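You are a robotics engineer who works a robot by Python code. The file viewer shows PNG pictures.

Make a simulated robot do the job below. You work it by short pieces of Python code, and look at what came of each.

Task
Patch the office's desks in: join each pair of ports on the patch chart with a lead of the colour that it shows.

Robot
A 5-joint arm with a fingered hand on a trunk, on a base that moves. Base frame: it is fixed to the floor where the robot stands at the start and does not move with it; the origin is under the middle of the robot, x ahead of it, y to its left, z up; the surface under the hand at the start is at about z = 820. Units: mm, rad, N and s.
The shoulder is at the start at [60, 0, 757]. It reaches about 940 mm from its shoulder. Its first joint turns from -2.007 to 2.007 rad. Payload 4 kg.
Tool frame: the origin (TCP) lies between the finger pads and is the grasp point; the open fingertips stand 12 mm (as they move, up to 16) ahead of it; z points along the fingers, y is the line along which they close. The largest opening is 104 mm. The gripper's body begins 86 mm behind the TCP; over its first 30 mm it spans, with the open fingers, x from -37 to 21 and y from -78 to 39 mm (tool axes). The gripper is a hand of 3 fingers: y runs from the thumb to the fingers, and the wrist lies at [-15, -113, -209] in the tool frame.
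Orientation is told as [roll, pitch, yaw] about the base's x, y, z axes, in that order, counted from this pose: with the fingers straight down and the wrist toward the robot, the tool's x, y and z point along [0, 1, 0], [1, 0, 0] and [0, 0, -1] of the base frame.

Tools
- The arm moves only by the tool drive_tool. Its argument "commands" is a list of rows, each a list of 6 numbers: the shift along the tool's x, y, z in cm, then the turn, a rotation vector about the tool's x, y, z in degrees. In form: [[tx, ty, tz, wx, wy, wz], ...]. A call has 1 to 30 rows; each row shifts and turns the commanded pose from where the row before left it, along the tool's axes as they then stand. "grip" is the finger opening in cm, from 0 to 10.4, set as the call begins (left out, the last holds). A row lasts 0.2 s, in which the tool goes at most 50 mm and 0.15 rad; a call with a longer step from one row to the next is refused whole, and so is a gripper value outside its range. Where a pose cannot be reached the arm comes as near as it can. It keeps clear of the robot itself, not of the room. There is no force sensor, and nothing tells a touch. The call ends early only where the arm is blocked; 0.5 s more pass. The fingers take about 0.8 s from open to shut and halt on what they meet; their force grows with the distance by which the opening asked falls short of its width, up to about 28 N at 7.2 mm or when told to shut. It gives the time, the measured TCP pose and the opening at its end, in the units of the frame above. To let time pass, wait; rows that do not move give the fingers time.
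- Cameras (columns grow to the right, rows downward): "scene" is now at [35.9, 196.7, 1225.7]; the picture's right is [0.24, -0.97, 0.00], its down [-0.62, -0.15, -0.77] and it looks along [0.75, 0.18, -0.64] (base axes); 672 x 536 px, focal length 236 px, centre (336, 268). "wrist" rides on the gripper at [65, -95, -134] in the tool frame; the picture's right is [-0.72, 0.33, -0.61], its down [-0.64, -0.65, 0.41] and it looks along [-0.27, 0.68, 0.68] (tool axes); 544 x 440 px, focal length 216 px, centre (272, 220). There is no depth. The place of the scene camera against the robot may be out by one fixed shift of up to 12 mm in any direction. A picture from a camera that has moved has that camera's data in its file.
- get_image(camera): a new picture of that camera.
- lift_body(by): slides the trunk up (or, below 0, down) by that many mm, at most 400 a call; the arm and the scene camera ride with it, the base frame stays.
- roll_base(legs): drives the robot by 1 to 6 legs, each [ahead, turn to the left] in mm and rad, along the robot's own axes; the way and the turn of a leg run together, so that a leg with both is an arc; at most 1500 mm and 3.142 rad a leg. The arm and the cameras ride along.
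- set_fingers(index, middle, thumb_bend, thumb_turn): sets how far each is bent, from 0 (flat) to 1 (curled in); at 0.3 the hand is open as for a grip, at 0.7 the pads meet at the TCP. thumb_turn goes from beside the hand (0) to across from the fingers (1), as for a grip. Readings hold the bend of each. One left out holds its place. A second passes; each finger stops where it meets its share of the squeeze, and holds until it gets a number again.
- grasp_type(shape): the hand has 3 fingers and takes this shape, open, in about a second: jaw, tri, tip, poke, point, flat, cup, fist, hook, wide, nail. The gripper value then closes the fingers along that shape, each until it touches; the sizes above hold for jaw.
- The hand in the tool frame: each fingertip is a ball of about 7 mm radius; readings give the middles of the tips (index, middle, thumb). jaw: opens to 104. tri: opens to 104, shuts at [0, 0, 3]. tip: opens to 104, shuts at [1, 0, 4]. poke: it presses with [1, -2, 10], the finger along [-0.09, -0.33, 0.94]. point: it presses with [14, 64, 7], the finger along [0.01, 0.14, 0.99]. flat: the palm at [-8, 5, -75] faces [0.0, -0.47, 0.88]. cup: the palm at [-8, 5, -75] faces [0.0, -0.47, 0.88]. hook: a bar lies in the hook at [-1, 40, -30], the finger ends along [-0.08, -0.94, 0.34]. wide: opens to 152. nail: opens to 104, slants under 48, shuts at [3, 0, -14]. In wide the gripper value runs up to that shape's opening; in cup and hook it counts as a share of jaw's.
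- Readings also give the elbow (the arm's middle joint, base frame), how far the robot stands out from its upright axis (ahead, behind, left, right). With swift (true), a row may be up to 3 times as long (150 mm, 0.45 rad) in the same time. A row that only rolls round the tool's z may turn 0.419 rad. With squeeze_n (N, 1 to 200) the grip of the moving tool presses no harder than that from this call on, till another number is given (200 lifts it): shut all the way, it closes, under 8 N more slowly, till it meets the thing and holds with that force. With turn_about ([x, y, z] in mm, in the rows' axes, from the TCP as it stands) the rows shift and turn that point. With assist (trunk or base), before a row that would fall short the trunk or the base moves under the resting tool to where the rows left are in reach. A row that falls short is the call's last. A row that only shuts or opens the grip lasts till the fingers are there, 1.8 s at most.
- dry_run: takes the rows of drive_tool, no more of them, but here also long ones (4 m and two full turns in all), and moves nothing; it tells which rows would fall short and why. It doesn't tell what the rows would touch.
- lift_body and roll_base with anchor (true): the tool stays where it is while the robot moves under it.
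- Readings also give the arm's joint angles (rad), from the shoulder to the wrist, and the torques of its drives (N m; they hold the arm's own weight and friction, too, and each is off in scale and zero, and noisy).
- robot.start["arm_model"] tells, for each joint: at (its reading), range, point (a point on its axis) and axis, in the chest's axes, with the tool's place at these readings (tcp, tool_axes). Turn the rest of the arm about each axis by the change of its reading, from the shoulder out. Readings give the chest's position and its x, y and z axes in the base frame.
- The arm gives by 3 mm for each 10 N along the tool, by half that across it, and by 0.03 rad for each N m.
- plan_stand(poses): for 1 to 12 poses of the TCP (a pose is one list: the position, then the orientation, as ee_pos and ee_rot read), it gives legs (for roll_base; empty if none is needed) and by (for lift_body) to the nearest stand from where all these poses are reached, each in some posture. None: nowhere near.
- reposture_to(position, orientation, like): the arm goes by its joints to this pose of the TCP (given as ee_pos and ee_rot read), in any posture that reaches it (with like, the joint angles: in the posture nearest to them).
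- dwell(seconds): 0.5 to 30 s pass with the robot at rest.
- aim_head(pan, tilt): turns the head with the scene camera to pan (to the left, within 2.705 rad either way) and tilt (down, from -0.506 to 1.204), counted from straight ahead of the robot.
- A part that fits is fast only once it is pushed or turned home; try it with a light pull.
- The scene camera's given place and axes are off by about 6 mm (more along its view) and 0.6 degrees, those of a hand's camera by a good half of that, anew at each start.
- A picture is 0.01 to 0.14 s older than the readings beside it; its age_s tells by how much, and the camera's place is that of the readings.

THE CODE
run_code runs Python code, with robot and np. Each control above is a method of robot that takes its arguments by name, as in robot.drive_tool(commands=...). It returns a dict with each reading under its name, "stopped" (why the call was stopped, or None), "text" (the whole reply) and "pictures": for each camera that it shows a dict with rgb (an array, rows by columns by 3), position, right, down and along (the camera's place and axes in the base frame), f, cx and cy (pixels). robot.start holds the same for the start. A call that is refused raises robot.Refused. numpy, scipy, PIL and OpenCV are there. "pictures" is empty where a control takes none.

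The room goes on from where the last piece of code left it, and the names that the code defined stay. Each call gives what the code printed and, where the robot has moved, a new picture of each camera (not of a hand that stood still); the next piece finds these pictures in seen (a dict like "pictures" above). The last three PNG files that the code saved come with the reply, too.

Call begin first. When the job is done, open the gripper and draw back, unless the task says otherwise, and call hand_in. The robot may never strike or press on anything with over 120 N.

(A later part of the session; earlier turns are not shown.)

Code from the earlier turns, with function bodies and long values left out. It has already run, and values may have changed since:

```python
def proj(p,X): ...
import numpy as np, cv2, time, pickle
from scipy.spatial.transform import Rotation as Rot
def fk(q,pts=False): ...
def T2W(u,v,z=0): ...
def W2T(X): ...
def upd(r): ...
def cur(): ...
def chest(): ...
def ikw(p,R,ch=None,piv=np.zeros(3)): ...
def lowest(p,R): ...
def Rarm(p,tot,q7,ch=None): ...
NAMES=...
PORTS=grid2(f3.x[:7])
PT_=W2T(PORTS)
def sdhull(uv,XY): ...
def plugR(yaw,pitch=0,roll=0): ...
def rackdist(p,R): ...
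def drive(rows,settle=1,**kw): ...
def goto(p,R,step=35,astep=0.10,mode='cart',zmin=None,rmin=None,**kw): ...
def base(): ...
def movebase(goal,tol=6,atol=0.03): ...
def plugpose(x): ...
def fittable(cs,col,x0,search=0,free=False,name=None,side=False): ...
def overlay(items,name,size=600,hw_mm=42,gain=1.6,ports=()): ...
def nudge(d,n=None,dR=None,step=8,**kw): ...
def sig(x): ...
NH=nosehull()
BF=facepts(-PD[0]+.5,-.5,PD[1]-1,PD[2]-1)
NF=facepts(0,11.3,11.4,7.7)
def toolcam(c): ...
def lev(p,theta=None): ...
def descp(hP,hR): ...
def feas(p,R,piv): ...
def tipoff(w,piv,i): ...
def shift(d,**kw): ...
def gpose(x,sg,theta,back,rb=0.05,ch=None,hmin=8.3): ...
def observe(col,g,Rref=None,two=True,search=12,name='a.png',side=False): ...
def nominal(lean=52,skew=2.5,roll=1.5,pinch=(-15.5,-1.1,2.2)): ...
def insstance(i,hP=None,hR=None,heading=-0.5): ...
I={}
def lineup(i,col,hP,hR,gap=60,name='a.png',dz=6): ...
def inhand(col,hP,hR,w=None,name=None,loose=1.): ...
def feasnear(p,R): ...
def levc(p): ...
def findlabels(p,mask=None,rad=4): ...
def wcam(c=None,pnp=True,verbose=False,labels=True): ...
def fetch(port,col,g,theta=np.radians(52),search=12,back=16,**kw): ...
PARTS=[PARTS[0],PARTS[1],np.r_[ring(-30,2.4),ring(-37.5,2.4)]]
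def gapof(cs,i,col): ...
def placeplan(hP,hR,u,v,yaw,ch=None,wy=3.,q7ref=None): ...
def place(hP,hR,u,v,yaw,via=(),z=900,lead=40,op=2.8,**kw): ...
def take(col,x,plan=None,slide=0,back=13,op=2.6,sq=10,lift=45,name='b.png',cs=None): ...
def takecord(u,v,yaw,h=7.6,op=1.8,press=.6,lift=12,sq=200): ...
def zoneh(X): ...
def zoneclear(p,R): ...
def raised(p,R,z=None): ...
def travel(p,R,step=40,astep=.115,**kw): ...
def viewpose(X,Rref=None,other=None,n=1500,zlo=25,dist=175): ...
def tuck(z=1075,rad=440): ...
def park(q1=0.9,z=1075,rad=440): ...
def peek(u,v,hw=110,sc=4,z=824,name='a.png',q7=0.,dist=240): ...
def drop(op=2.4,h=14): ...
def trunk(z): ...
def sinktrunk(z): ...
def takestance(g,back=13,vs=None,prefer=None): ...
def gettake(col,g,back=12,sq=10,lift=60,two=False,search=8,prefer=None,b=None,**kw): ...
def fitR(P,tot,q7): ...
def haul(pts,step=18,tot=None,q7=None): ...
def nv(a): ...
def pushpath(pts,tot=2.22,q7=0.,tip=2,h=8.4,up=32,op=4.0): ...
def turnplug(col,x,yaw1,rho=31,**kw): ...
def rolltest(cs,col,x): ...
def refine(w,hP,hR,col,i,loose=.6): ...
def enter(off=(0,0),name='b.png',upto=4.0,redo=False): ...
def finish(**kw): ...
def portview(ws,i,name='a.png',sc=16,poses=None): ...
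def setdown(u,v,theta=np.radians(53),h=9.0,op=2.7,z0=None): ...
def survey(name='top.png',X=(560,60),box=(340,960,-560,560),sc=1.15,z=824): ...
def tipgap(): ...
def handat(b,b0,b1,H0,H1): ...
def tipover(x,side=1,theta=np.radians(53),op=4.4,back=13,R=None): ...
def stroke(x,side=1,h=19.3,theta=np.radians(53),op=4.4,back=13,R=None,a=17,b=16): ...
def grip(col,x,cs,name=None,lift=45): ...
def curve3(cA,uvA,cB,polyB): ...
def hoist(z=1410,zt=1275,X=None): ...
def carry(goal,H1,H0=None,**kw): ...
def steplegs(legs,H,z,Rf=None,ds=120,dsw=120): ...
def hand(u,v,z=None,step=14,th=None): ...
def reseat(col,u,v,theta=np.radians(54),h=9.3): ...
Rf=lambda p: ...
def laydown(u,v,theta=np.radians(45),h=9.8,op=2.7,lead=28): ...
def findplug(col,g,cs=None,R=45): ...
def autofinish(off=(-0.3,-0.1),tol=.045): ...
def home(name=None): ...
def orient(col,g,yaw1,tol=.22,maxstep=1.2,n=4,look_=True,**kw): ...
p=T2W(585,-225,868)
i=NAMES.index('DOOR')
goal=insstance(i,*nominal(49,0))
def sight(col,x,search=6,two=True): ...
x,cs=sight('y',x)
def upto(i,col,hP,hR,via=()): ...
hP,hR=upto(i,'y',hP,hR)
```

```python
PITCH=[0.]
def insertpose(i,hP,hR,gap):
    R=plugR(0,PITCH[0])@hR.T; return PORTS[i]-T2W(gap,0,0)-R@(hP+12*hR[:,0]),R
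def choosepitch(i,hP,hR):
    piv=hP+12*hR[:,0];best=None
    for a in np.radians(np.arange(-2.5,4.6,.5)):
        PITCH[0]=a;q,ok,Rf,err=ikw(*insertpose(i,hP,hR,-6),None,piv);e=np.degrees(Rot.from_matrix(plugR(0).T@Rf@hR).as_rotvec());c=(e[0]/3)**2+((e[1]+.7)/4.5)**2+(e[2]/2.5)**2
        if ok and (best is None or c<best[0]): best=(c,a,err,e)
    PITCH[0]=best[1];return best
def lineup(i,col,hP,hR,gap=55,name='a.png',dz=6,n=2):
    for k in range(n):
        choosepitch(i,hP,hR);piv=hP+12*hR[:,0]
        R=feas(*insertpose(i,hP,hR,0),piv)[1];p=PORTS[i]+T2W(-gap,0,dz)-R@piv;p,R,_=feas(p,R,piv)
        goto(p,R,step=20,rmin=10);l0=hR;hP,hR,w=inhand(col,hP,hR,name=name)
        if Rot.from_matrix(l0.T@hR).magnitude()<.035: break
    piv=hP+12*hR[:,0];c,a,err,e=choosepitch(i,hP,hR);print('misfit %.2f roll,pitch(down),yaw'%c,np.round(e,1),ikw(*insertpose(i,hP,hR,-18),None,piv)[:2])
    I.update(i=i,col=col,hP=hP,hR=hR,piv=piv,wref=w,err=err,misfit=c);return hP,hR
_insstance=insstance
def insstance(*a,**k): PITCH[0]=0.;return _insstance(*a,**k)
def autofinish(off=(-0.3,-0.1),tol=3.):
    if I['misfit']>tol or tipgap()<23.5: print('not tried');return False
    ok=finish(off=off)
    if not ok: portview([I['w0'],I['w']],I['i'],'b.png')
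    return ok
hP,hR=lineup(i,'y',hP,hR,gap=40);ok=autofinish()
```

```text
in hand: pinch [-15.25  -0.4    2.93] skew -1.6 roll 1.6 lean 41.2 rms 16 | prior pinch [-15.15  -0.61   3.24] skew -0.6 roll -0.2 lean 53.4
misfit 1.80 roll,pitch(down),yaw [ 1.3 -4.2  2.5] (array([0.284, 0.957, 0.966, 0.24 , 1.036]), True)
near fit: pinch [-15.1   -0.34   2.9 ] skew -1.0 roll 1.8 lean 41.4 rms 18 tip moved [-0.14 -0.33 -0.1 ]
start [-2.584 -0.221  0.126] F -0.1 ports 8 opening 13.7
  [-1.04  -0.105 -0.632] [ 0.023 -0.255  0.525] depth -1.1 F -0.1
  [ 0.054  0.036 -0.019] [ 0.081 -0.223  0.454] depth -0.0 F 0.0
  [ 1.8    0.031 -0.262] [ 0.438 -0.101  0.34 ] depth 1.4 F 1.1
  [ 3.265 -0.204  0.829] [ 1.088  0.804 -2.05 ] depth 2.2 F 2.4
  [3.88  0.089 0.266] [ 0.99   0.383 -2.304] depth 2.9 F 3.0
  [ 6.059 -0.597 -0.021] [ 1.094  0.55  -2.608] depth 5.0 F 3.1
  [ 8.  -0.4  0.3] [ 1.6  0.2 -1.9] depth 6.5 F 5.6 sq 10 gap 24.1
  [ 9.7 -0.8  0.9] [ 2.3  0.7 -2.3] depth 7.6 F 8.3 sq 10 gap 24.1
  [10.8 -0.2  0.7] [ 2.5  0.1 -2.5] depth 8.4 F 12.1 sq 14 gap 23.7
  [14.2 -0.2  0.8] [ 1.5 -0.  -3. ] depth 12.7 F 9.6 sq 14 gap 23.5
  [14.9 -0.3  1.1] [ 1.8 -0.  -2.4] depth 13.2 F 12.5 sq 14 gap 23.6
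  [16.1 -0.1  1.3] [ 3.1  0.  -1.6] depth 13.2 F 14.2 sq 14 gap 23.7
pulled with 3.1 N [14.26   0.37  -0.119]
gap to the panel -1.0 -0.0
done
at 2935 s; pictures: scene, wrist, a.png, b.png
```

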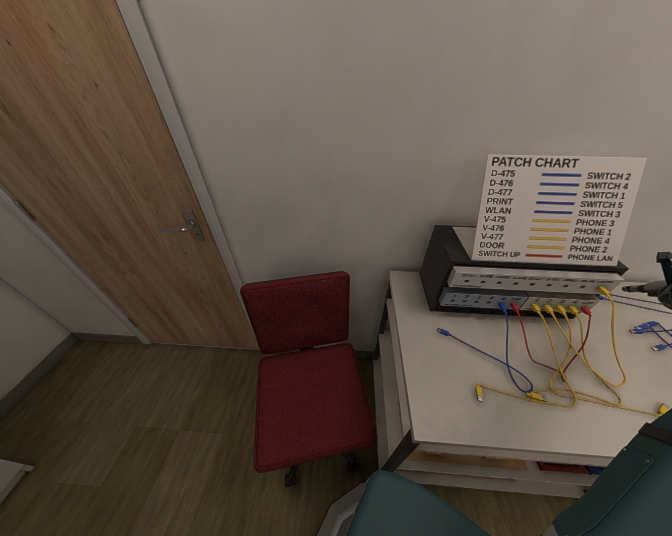

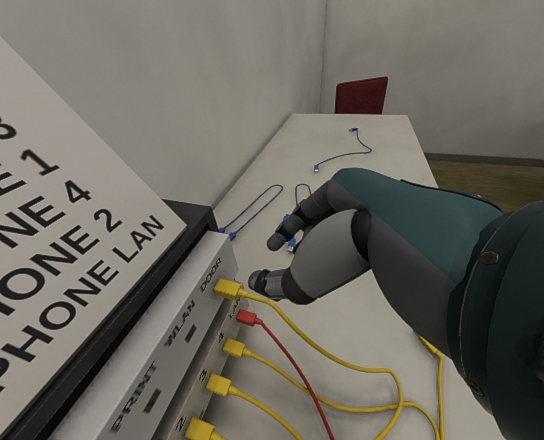

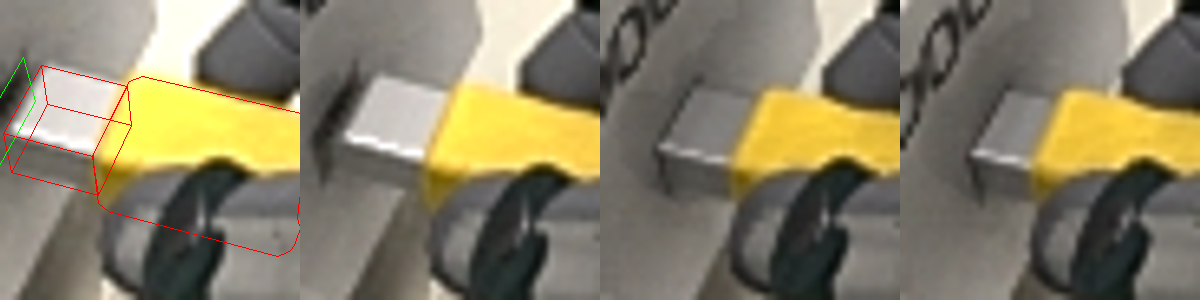

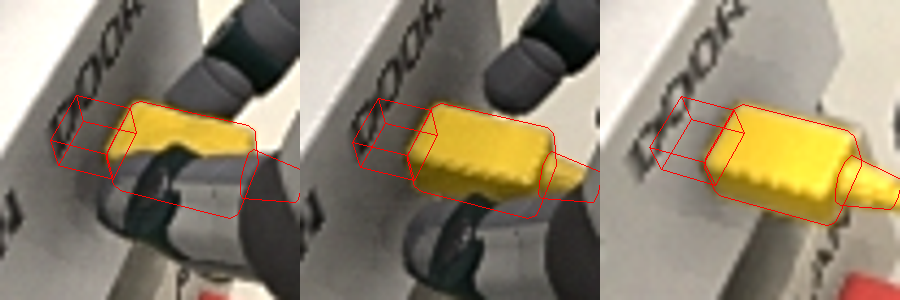

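```python
tuck();trunk(975);x,cs=fetch('PRINT','b',[692,395,np.radians(60)],search=12);assert abs(x[5])<.3
hP,hR=grip('b',x,cs)
def upbring(i,col,hP,hR,H0=None,H1=None,lean=46):
    X=W2T(cur()[0]);hand(X[0],X[1],max(X[2],905),step=20,th=68);trunk(1070);goal=insstance(i,*nominal(lean,0));X=W2T(cur()[0])
    carry(goal,H1 or (590,PT_[i][1]+30),H0 or (np.clip(X[0],520,600),X[1]),z=1060,Rf=levc,ds=220,dsw=220);print(base(),goal)
    hand(655,PT_[i][1]+5,1030,step=22,th=58);hP,hR,w=inhand(col,hP,hR);hP,hR=lineup(i,col,hP,hR,gap=45);print(tipgap());return hP,hR
i=NAMES.index('PRINT');hP,hR=upbring(i,'b',hP,hR,H0=(620,330));ok=autofinish()
```

```text
stand [ 10.    188.066  -1.292]
plug [681.8 397.3] yaw 62.7 lift 0.2 pitch 1.1 roll 1.8 rms 0.09
skew -3.1 q [-1.604  0.716  1.793 -0.428  1.186]
before closing: pinch [-14.76  -0.1    3.09] skew -3.1 roll 0.3 lean 53.2 wrist 1.12
opening 16.9 [[1.0, 13.9, 2.4], [0.5, -12.5, 2.2]]
in hand: pinch [-15.38   1.16   3.18] skew -2.3 roll -1.4 lean 50.1 rms 11 | prior pinch [-14.81   1.26   3.09] skew -0.6 roll 0.3 lean 53.2
legs [[-50.0, 0.0], [0.0, -0.2], [-488.12, 0.0], [0.0, 1.0], [110.0, 0.0]]
goto off by [-1.644  4.733  1.6  ] 0.004
[ 55.098 677.421  -0.493] [ 55.    676.497  -0.5  ]
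in hand: pinch [-15.85   0.47   3.01] skew -0.3 roll -0.1 lean 33.1 rms 22 | prior pinch [-14.75  -0.19   3.09] skew -0.6 roll 0.3 lean 53.2
in hand: pinch [-16.47   0.74   2.94] skew 1.9 roll -0.4 lean 31.7 rms 18 | prior pinch [-14.75  -0.09   3.09] skew -0.6 roll 0.3 lean 53.2
in hand: pinch [-16.1    0.93   3.  ] skew 2.1 roll 2.4 lean 32.2 rms 19 | prior pinch [-14.76   0.01   3.09] skew -0.6 roll 0.3 lean 53.2
misfit 2.73 roll,pitch(down),yaw [ 1.6 -5.6  2.8] (array([0.311, 1.169, 0.509, 0.56 , 0.902]), True)
25.299999999999997
near fit: pinch [-16.12   1.14   2.65] skew 2.6 roll 1.2 lean 32.8 rms 18 tip moved [-0.01 -0.49  0.06]
start [-2.608 -0.233  0.125] F -0.2 ports 8 opening 12.5
  [-1.546 -0.066 -0.108] [ 0.028 -0.052  0.167] depth -1.6 F -0.4
  [-0.096 -1.113 -0.468] [-0.226  1.18  -2.004] depth 0.1 F 0.1
  [ 0.732 -0.749  0.296] [ 0.701  1.828 -3.942] depth 0.1 F 3.1
  [ 1.837 -0.824  0.374] [ 1.691  2.189 -5.045] depth 0.2 F 7.5
NOT IN
at 3018 s; pictures: scene, wrist, a.png, b.png
```

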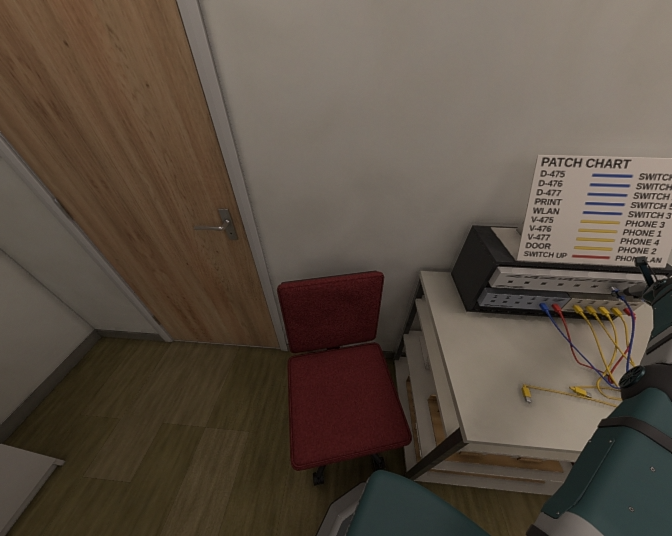

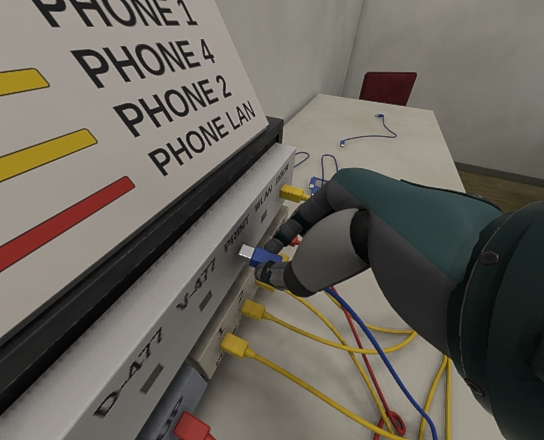

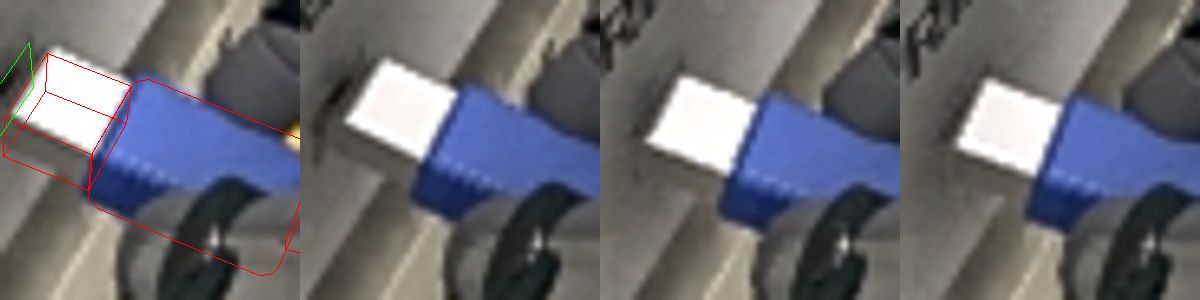

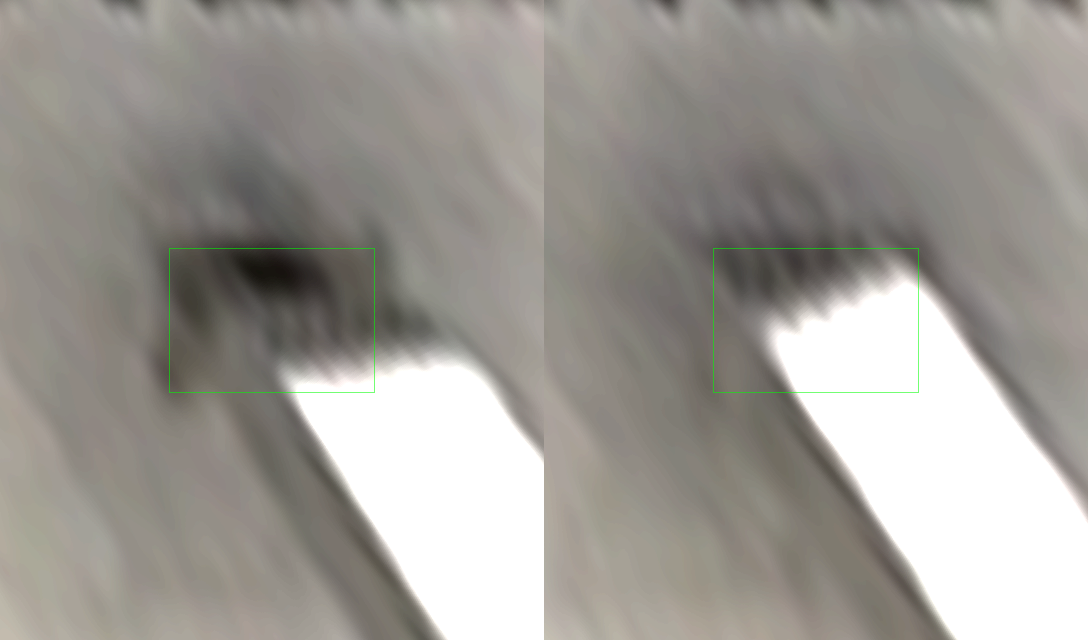

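```python
shift([-10,0,0]);w=wcam();hP,hR,_=inhand('b',I['hP'],I['hR'],w=w,loose=1.3);P,R,q=refine(w,hP,hR,'b',i,loose=1.);print(descp(P,R),q,tipgap())
c_,a,err,e=choosepitch(i,P,R);print(c_,e,tipoff(w,P+12*R[:,0],i))
overlay([(w,w['tp']+w['tR']@P,w['tR']@R)],'a.png',size=620,hw_mm=26,ports=[i],gain=1.5);portview([w],i,'b.png',sc=12)
```

```text
in hand: pinch [-16.08   1.42   2.75] skew 3.0 roll -3.0 lean 30.9 rms 18 | prior pinch [-14.79   0.76   3.09] skew -0.6 roll 0.3 lean 53.2
pinch [-16.28   1.43   2.78] skew 4.3 roll -4.3 lean 33.0 17.871907933479083 26.200000000000003
0.2550683911927805 [-0.436 -2.556 -0.631] [-4.516 -0.082  0.904]
at 3020 s; pictures: scene, wrist, a.png, b.png
```

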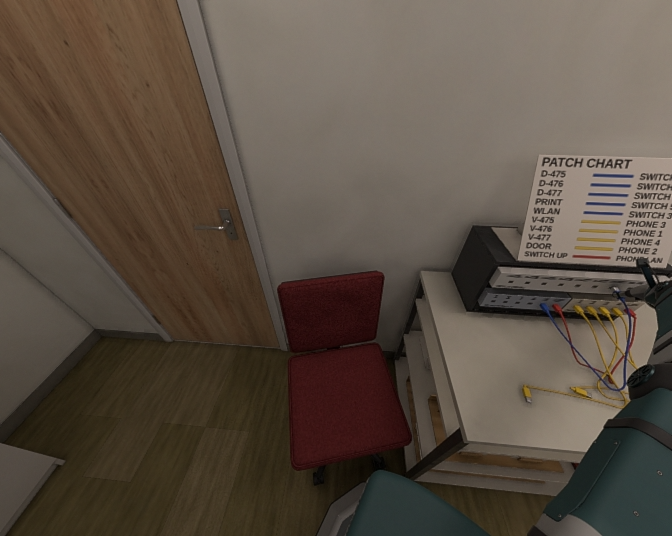

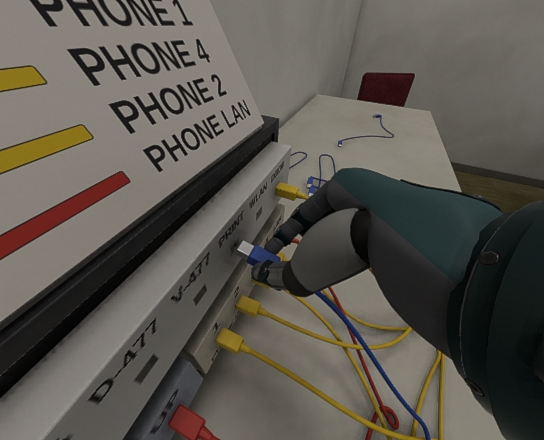

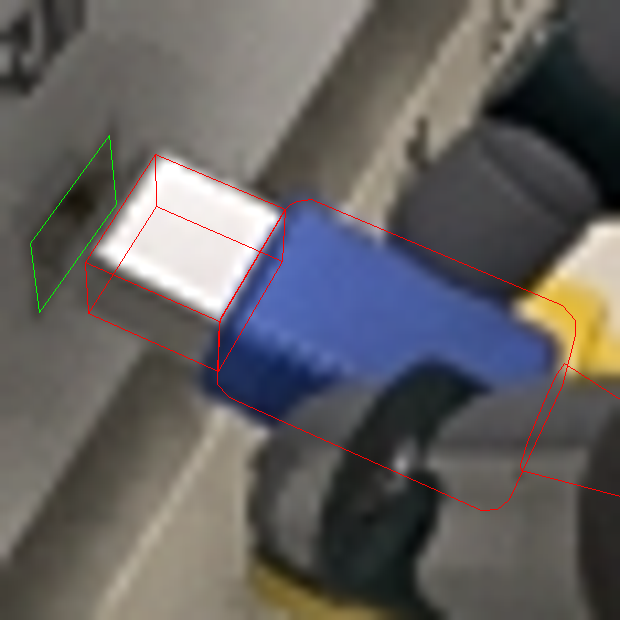

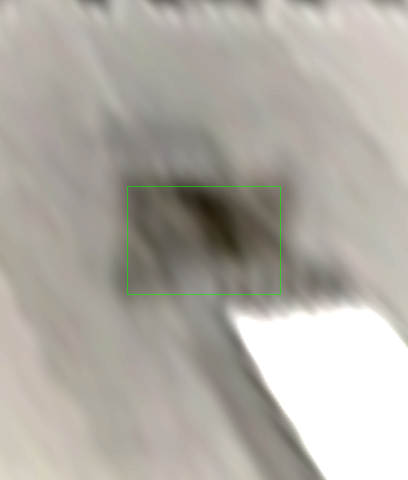

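```python
CH=[10.3]
def basis(c,P0,R,XY,vis,s=0.42,ports=()):
    pr=lambda m: proj(c,P0+m@R.T)
    cov=lambda m: sig(sdhull(pr(m),XY)/s)
    def faces(F,keys,sf):
        w=np.array([np.exp(-np.clip(sdhull(pr(F[k]),XY),-4,12)/(2*sf)) for k in keys]); return w/w.sum(0)
    nose=cov(NH);body=cov(PARTS[0]);boot=np.maximum(cov(PARTS[1]),cov(PARTS[2]))
    front=(0,1) in vis;nk=[k for k in vis if k!=(0,-1)]
    nw=faces(NF,nk,s);bw=faces(BF,vis,s*1.3)
    nb=list(nw*nose);side=[k for k in nk if k[0]>0]
    if (2,1) in nk:
        e=pr(np.array([[CH[0],-5.65,4],[CH[0],5.65,4],[0,0,4.]]));d=e[1]-e[0];d/=np.linalg.norm(d);n=np.array([-d[1],d[0]]);n*=np.sign((e[2]-e[0])@n)
        nb.append(nb[nk.index((2,1))]*sig((XY-e[0])@n/s))
    if len(side)==2:
        e=pr(np.array([[0,5.65*side[0][1],3.8*side[1][1]],[11,5.65*side[0][1],3.8*side[1][1]]]));d=e[1]-e[0];d/=np.linalg.norm(d)
        nb.append(nose*np.exp(-(((XY-e[0])@[-d[1],d[0]])/1.0)**2))
    layers=[(nose,nb),(body,list(bw*body)),(boot,[boot])]
    if front: layers=layers[::-1]
    z=(XY-XY.mean(0))/30;B=[np.ones(len(XY)),z[:,0],z[:,1]]
    for i in ports:
        B.append(sig(sdhull(proj(c,PORTS[i]+T2W(np.zeros(4),np.array([-1,1,1,-1])*6.4,np.array([-1,-1,1,1])*4.5)),XY)/s))
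    for a,bs in layers: B=[b*(1-a) for b in B]+bs
    return np.stack(B,1)
ims=[]
for ch_ in(9.5,10.3):
    CH[0]=ch_;P,R,_=inhand('b',hP+hR[:,0]*1.2,hR,w=w,loose=1.3);print(tipoff(w,P+12*R[:,0],i));ims.append((w,w['tp']+w['tR']@P,w['tR']@R))
    w0=I['w0'];P0_,R0_,_=inhand('b',hP+hR[:,0]*1.2,hR,w=w0,loose=1.3);print('  at the failed start',tipoff(w0,P0_+12*R0_[:,0],i))
overlay(ims,'a.png',size=560,hw_mm=26,ports=[i],gain=1.5);
```

```text
in hand: pinch [-16.22   1.23   3.21] skew -1.1 roll -3.2 lean 22.2 rms 19 | prior pinch [-14.79   0.76   3.09] skew -0.6 roll 0.3 lean 53.2
[-4.917  2.844  5.526]
in hand: pinch [-17.06   1.1    2.59] skew -1.8 roll -2.3 lean 23.9 rms 19 | prior pinch [-14.79   0.76   3.09] skew -0.6 roll 0.3 lean 53.2
  at the failed start [-2.1    1.821  4.844]
in hand: pinch [-16.45   1.1    2.96] skew -1.6 roll -2.9 lean 21.3 rms 18 | prior pinch [-14.79   0.76   3.09] skew -0.6 roll 0.3 lean 53.2
[-4.869  3.28   6.24 ]
in hand: pinch [-16.44   1.08   2.9 ] skew -1.5 roll -2.1 lean 23.6 rms 18 | prior pinch [-14.79   0.76   3.09] skew -0.6 roll 0.3 lean 53.2
  at the failed start [-2.638  1.584  4.55 ]
at 3020 s; pictures: a.png
```

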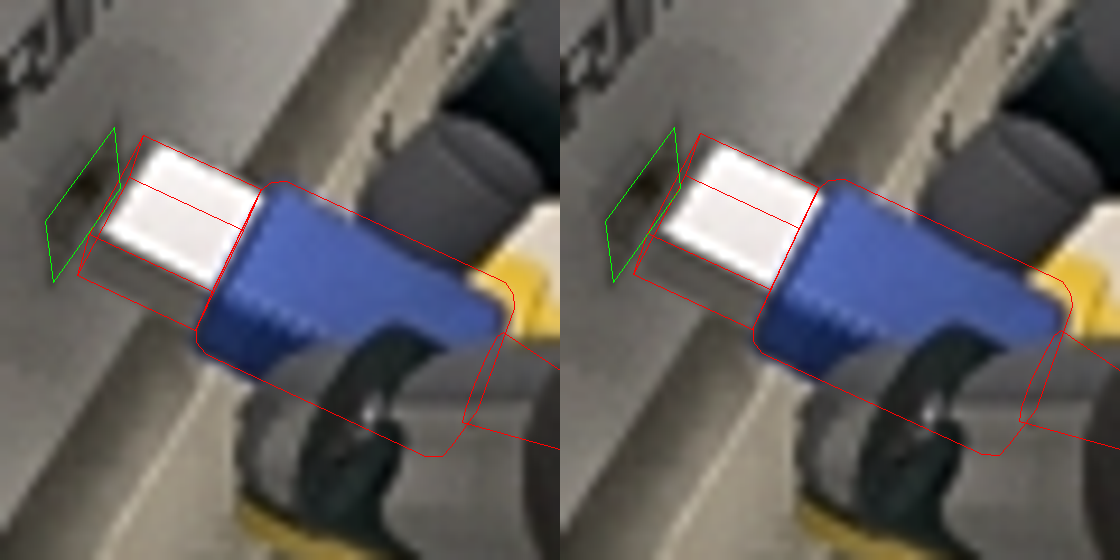

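```python
CH[0]=10.0;hP,hR=P,R
def armlow(p,R):
    q=ikw(p,R)[0];c,C=chest();J=fk(q,True)[2];return [np.round(W2T(c+C@j)) for j in J[2:4]],np.round(q,2)
for th in(100,130,150,160):
    p=T2W(570,110,1170);R=lev(p,np.radians(th));print(th,ikw(p,R)[1],armlow(p,R),lowest(p,R),rackdist(p,R))
nudge(T2W(-50,10,30),step=14);hand(570,110,1170,step=20,th=90);res=[]
for th in(130,150):
    hand(570,110,1170,th=th);upd(robot.dwell(seconds=1));hP,hR,w=inhand('b',hP,hR,loose=2);print(tipgap());res.append((toolcam(w),hP,hR))
overlay(res,'a.png',size=450,hw_mm=28);
```

```text
100 True ([array([ 233.,  489., 1344.]), array([ 402.,  271., 1119.])], array([ 0.42,  0.52,  1.84, -0.93,  1.68])) (np.float64(1063.9354145724285), 10) (np.float64(182.06491130260974), 1)
130 True ([array([ 278.,  437., 1277.]), array([ 434.,  241., 1024.])], array([ 0.4 ,  0.81,  1.66, -1.43,  2.04])) (np.float64(969.1667229287286), 10) (np.float64(185.32126563487327), 1)
150 True ([array([ 302.,  414., 1225.]), array([467., 213., 981.])], array([ 0.39,  0.99,  1.44, -1.62,  2.38])) (np.float64(926.5006906090523), 10) (np.float64(185.94498087730972), 0)
160 True ([array([ 311.,  409., 1203.]), array([484., 204., 968.])], array([ 0.38,  1.06,  1.34, -1.67,  2.6 ])) (np.float64(913.4739401058602), 10) (np.float64(171.59762940596224), 7)
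in hand: pinch [-15.26   2.08   5.62] skew -2.9 roll -1.3 lean 22.3 rms 15 | prior pinch [-14.81   1.21   3.09] skew -0.6 roll 0.3 lean 53.2
25.3
in hand: pinch [-15.55   1.89   5.36] skew -2.7 roll -2.1 lean 25.3 rms 17 | prior pinch [-14.81   1.21   3.09] skew -0.6 roll 0.3 lean 53.2
25.3
at 3029 s; pictures: scene, wrist, a.png
```

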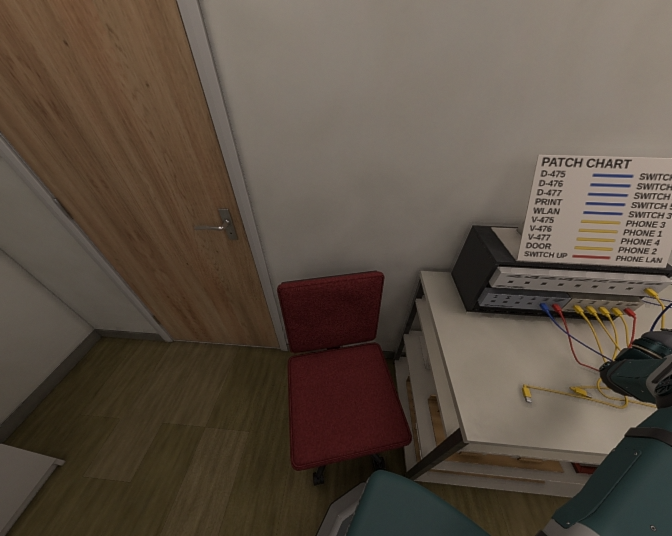

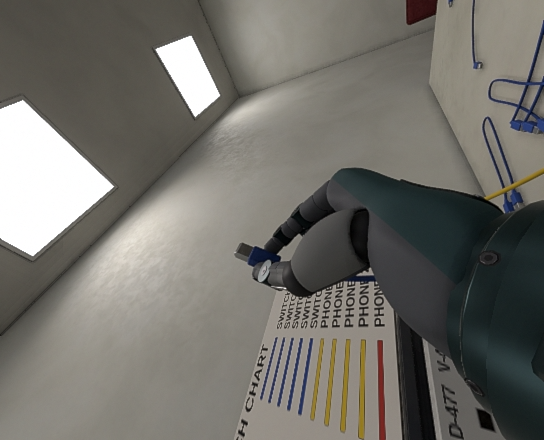

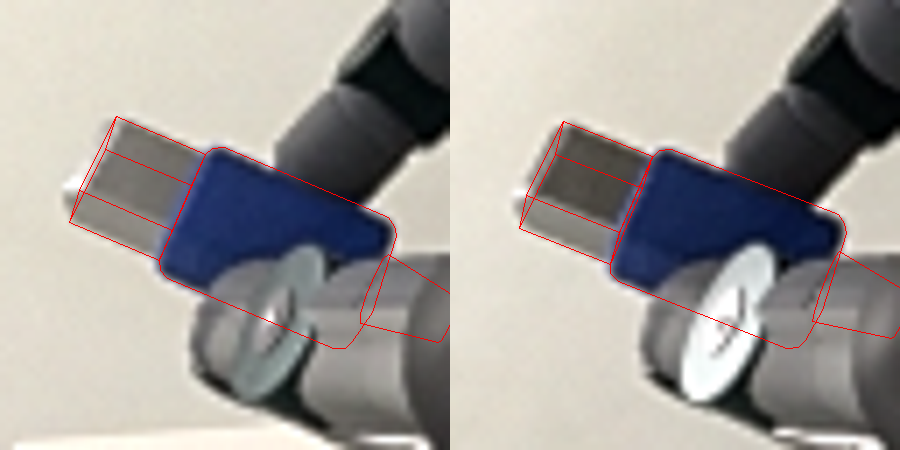

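```python
hand(570,130,1130,th=80,step=20);hand(610,290,1040,th=65,step=20);trunk(975);hand(660,300,920,th=50)
g=laydown(712,305,theta=np.radians(48));print(g)
vp=viewpose(T2W(g[0]-15,g[1],826),gpose(g,1,np.radians(53),15)[1],dist=210);travel(*vp[:2]);w=wcam();x=findplug('b',g,[w],R=33);print(np.degrees(gpose(x,1,np.radians(53),15,0.)[2]));overlay([(w,)+plugpose(x)],'a.png',size=450,hw_mm=60);
```

```text
[723.716 307.594   0.218]
found [726.315 314.253] 30.52600163242151 [np.float64(0.09)]
-19.93873719436764
at 3050 s; pictures: scene, wrist, a.png
```

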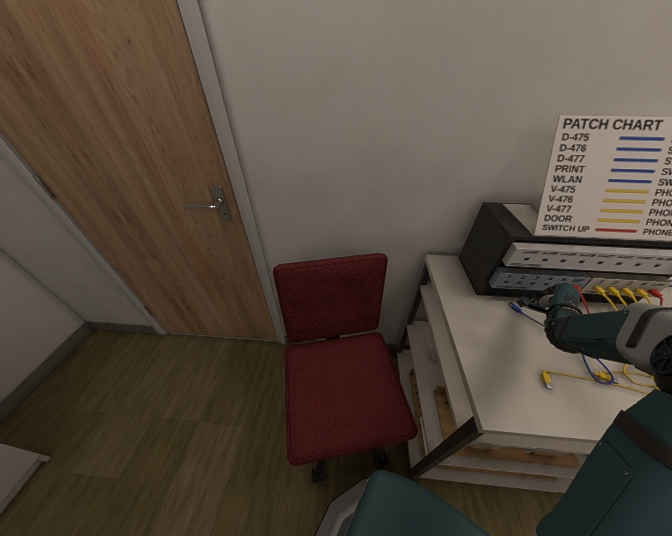

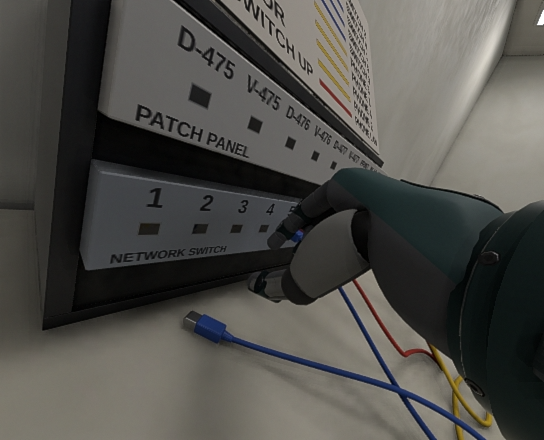

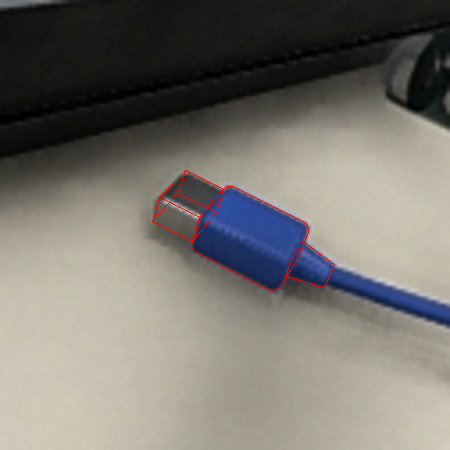

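```python
nudge(T2W(-40,0,30),step=14);w=peek(590,240,hw=170,sc=2.6)
```

```text
at 3056 s; pictures: scene, wrist, a.png
```

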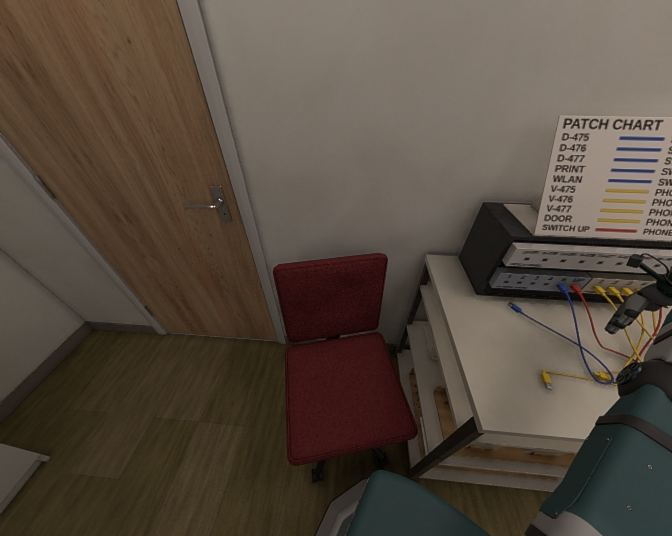

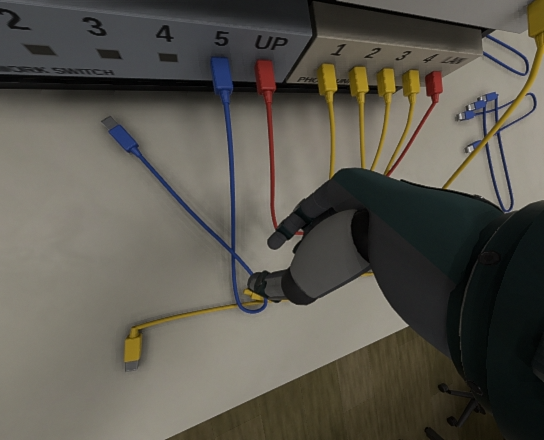

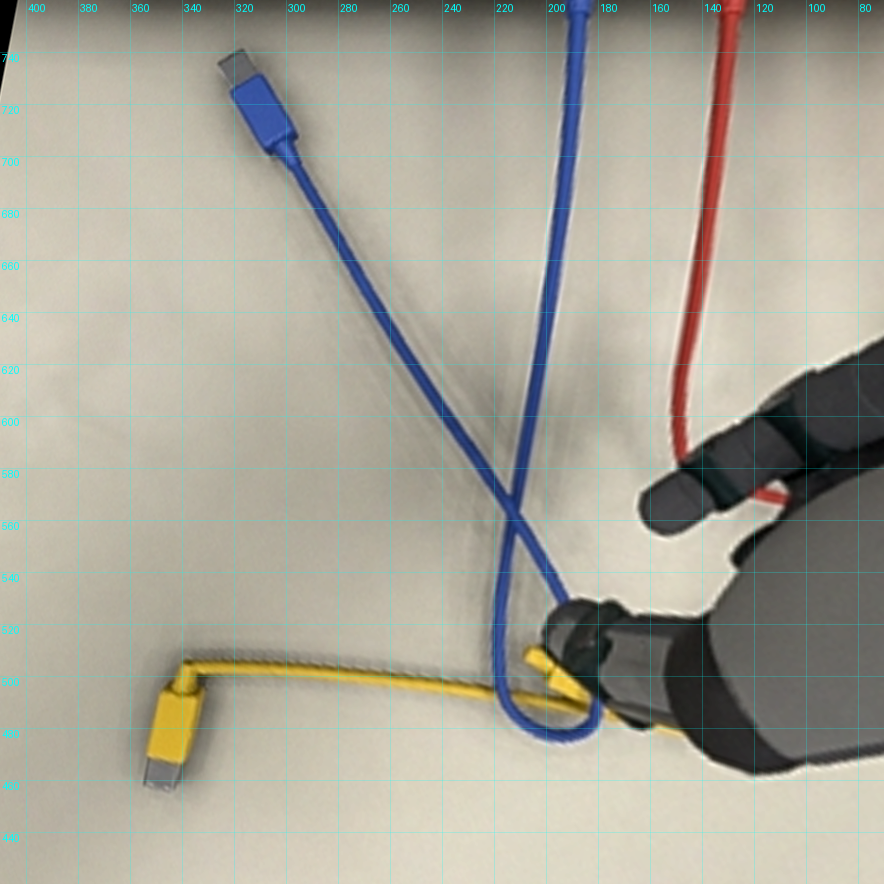

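```python
pushpath([(538,178),(535,262)],h=11.5)
vp=viewpose(T2W(710,310,826),gpose(g,1,np.radians(53),15)[1],dist=210);travel(*vp[:2]);w=wcam();x=findplug('b',x[:3]-[0,0,.2],[w],R=33);print(np.degrees(gpose(x,1,np.radians(53),15,0.)[2]));overlay([(w,)+plugpose(x)],'a.png',size=450,hw_mm=60);
```

```text
tip at [537.666 178.281 831.533] wrist -0.01
found [756.766 320.755] 19.92879867964112 [np.float64(0.12)]
-7.463832409524691
at 3072 s; pictures: scene, wrist, a.png
```

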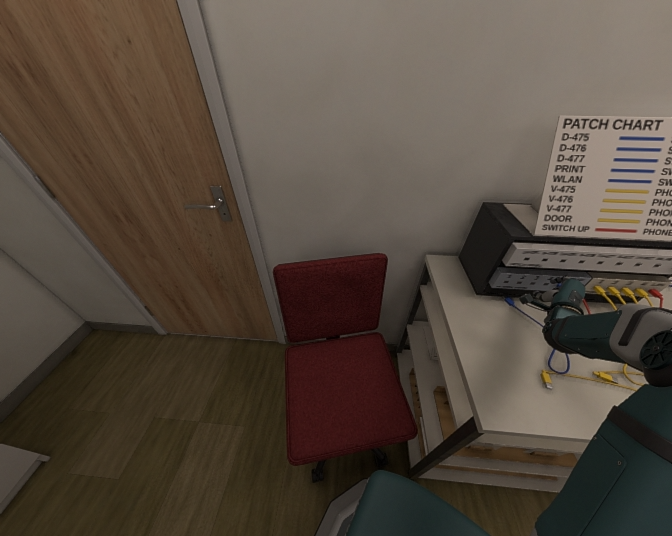

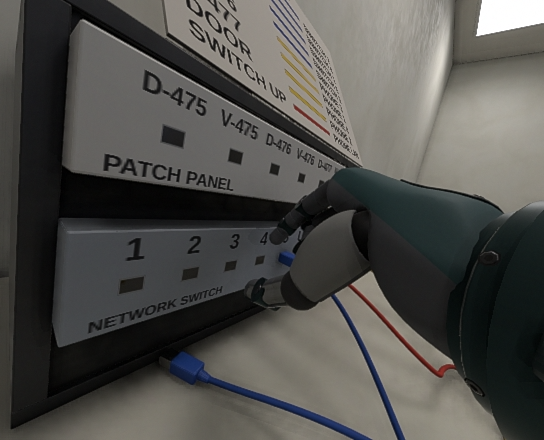

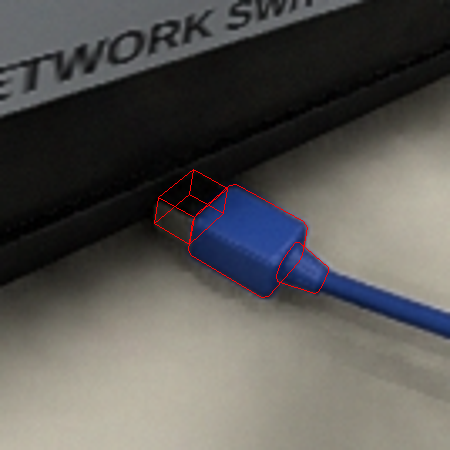

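```python
cs=[w];drive([[0]*6],grip=2.7,squeeze_n=200);gp,R,sk=gpose(x,1,np.radians(53),15,0.,hmin=7.3);print(rackdist(gp,R),rackdist(gp+[0,0,28],R))
a=gp+T2W(-45,-8,42);travel(a,lev(a,np.radians(53)));goto(gp+[0,0,27],R,step=10,rmin=6);w=wcam();cs.append(w);x,q=fittable(cs,'b',x,free=True);print(x,q);assert q<.2
hP,hR=grip('b',x,cs,lift=18);nudge(T2W(-55,-8,12),step=10)
def hop(i,col,hP,hR,via=()):
    X=W2T(cur()[0]);hand(min(X[0],660),X[1],max(X[2],905),step=12,th=70);trunk(1070)
    for a in via: hand(*a,step=14,th=80)
    hand(660,PT_[i][1]+10,1028,step=14,th=62);hP,hR,w=inhand(col,hP,hR);hP,hR=lineup(i,col,hP,hR,gap=45);print(tipgap());return hP,hR
hP,hR=hop(i,'b',hP,hR,via=[(640,220,1030)]);ok=autofinish() if 'lean' and hR[2,2]>-.83 else False
```

```text
(np.float64(12.805376529450314), 0) (np.float64(7.152384397374512), 2)
[756.868 321.574   0.452   1.183   0.133  -0.005] 0.12193235875933563
skew -16.6 q [ 0.045  0.772  1.757 -0.531  1.269]
before closing: pinch [-15.33   0.     2.33] skew -15.7 roll 2.1 lean 54.3 wrist 1.33
opening 10.5 [[1.4, 12.0, 4.0], [0.5, -13.4, 2.6]]
in hand: pinch [-14.16   0.2    1.89] skew -6.4 roll 1.2 lean 58.2 rms 17 | prior pinch [-15.3   -0.2    2.33] skew -5.6 roll 2.1 lean 54.3
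in hand: pinch [-13.28  -0.49   1.6 ] skew -3.9 roll 1.4 lean 48.1 rms 15 | prior pinch [-15.11  -1.29   2.33] skew -5.6 roll 2.1 lean 54.3
in hand: pinch [-13.29  -0.67   1.64] skew -4.8 roll 2.8 lean 45.5 rms 13 | prior pinch [-15.11  -1.29   2.33] skew -5.6 roll 2.1 lean 54.3
in hand: pinch [-13.28  -0.76   1.62] skew -5.1 roll 2.8 lean 44.1 rms 14 | prior pinch [-15.11  -1.29   2.33] skew -5.6 roll 2.1 lean 54.3
misfit 3.58 roll,pitch(down),yaw [ 1.6 -5.6  3.6] (array([0.312, 1.065, 0.805, 0.236, 1.09 ]), True)
25.5
not tried
at 3099 s; pictures: scene, wrist, b.png, a.png
```

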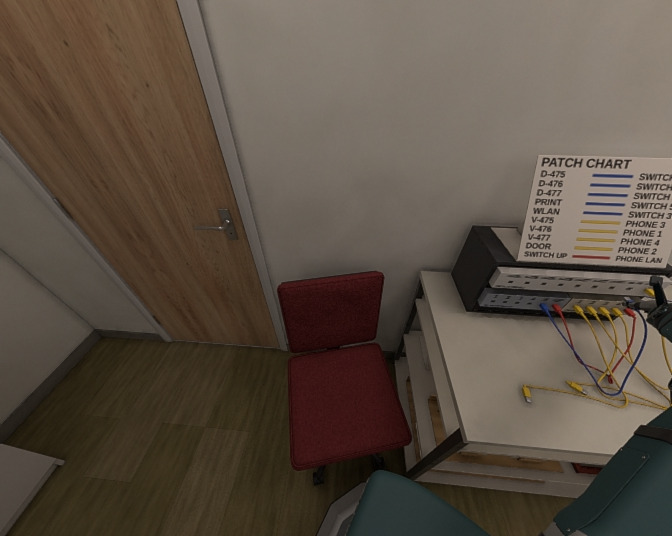

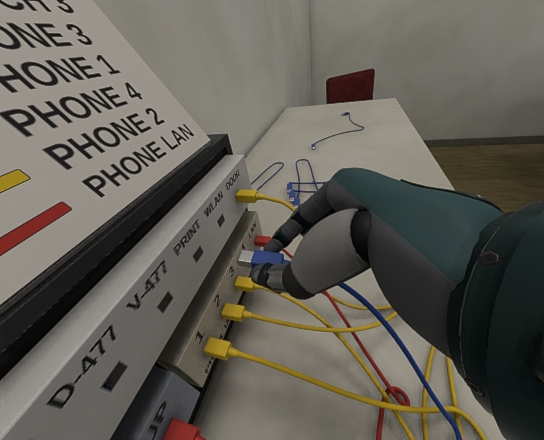

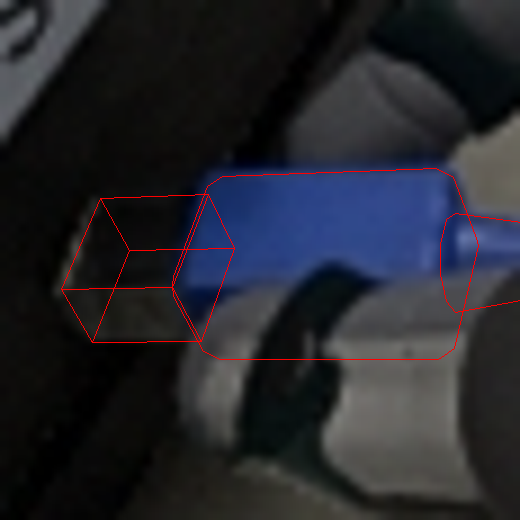

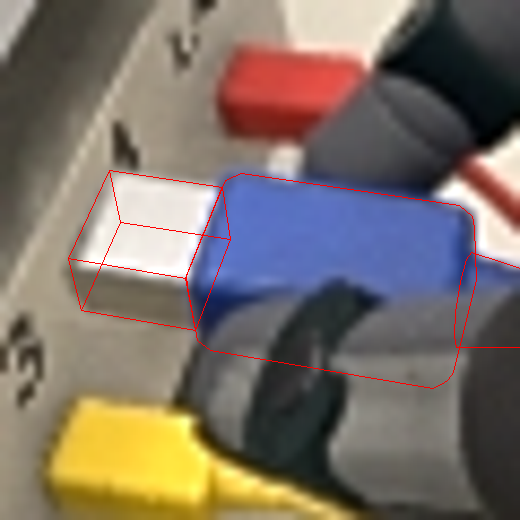

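```python
import inspect
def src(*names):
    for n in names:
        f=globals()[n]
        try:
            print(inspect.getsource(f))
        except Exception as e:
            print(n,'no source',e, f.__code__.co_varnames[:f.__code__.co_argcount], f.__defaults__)
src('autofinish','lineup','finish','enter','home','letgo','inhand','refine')
print(I.keys())
```

```text
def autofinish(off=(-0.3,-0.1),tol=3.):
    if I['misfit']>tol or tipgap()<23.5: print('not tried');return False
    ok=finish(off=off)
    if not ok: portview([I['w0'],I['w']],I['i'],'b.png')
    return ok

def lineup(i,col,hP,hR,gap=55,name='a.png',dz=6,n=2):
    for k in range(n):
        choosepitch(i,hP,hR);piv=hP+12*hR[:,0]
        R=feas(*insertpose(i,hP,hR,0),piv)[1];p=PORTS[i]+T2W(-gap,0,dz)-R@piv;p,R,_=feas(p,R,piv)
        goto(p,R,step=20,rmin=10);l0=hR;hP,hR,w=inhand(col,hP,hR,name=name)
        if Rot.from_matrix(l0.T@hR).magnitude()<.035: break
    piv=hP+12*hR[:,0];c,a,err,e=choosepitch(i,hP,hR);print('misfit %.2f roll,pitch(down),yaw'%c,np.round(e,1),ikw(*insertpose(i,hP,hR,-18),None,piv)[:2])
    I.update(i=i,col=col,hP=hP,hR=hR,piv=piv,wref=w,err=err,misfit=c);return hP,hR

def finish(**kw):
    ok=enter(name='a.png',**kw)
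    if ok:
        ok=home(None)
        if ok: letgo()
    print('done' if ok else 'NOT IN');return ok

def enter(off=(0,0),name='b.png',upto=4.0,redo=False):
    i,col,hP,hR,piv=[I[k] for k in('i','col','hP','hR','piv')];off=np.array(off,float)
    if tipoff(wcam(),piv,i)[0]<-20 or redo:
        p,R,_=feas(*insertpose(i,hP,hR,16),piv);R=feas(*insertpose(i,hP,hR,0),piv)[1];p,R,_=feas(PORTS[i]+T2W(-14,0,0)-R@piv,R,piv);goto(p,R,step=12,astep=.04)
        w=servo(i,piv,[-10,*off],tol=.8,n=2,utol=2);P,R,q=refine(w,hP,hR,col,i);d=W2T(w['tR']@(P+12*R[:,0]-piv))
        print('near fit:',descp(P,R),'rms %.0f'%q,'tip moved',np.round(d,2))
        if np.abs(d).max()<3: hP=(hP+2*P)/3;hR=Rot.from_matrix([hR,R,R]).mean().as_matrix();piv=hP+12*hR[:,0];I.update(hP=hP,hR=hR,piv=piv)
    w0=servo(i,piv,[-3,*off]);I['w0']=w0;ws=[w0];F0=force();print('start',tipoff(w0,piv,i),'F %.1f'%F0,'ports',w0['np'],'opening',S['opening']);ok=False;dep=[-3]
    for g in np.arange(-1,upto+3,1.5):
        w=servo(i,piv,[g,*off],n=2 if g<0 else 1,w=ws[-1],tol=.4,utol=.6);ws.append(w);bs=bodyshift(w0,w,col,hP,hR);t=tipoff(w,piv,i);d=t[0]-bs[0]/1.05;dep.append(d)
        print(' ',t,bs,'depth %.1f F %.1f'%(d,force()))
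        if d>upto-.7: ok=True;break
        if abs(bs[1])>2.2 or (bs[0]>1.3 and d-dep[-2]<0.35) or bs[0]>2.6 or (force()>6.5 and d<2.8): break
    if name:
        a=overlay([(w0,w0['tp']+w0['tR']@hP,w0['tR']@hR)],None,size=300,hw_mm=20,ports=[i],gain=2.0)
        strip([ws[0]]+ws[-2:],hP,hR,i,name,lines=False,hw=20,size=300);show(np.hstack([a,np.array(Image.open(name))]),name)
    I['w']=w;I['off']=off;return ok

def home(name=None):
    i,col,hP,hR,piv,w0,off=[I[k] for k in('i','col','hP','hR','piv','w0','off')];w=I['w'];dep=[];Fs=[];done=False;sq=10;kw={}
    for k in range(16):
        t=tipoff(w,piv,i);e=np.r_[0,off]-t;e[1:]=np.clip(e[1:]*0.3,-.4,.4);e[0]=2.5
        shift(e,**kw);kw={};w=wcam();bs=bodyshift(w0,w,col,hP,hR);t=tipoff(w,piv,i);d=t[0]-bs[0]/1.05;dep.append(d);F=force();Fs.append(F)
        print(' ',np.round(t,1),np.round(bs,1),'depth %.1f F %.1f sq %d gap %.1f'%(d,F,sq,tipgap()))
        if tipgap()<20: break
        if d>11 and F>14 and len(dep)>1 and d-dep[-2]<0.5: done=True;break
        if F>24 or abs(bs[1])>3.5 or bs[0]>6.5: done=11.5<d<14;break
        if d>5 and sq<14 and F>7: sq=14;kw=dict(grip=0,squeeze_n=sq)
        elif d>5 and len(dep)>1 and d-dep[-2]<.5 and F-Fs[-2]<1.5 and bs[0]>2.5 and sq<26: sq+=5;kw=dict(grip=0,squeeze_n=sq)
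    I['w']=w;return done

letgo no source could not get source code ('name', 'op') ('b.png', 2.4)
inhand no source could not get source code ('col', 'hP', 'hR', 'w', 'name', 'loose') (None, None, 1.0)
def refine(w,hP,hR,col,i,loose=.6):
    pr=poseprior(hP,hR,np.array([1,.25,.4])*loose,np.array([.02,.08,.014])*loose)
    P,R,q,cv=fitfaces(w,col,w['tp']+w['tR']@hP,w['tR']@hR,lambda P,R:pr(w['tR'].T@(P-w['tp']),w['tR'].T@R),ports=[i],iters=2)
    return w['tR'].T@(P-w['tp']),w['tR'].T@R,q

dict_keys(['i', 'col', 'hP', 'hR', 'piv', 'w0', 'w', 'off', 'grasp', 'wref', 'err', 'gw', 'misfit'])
at 3099 s; pictures: none, as the robot has not moved
```

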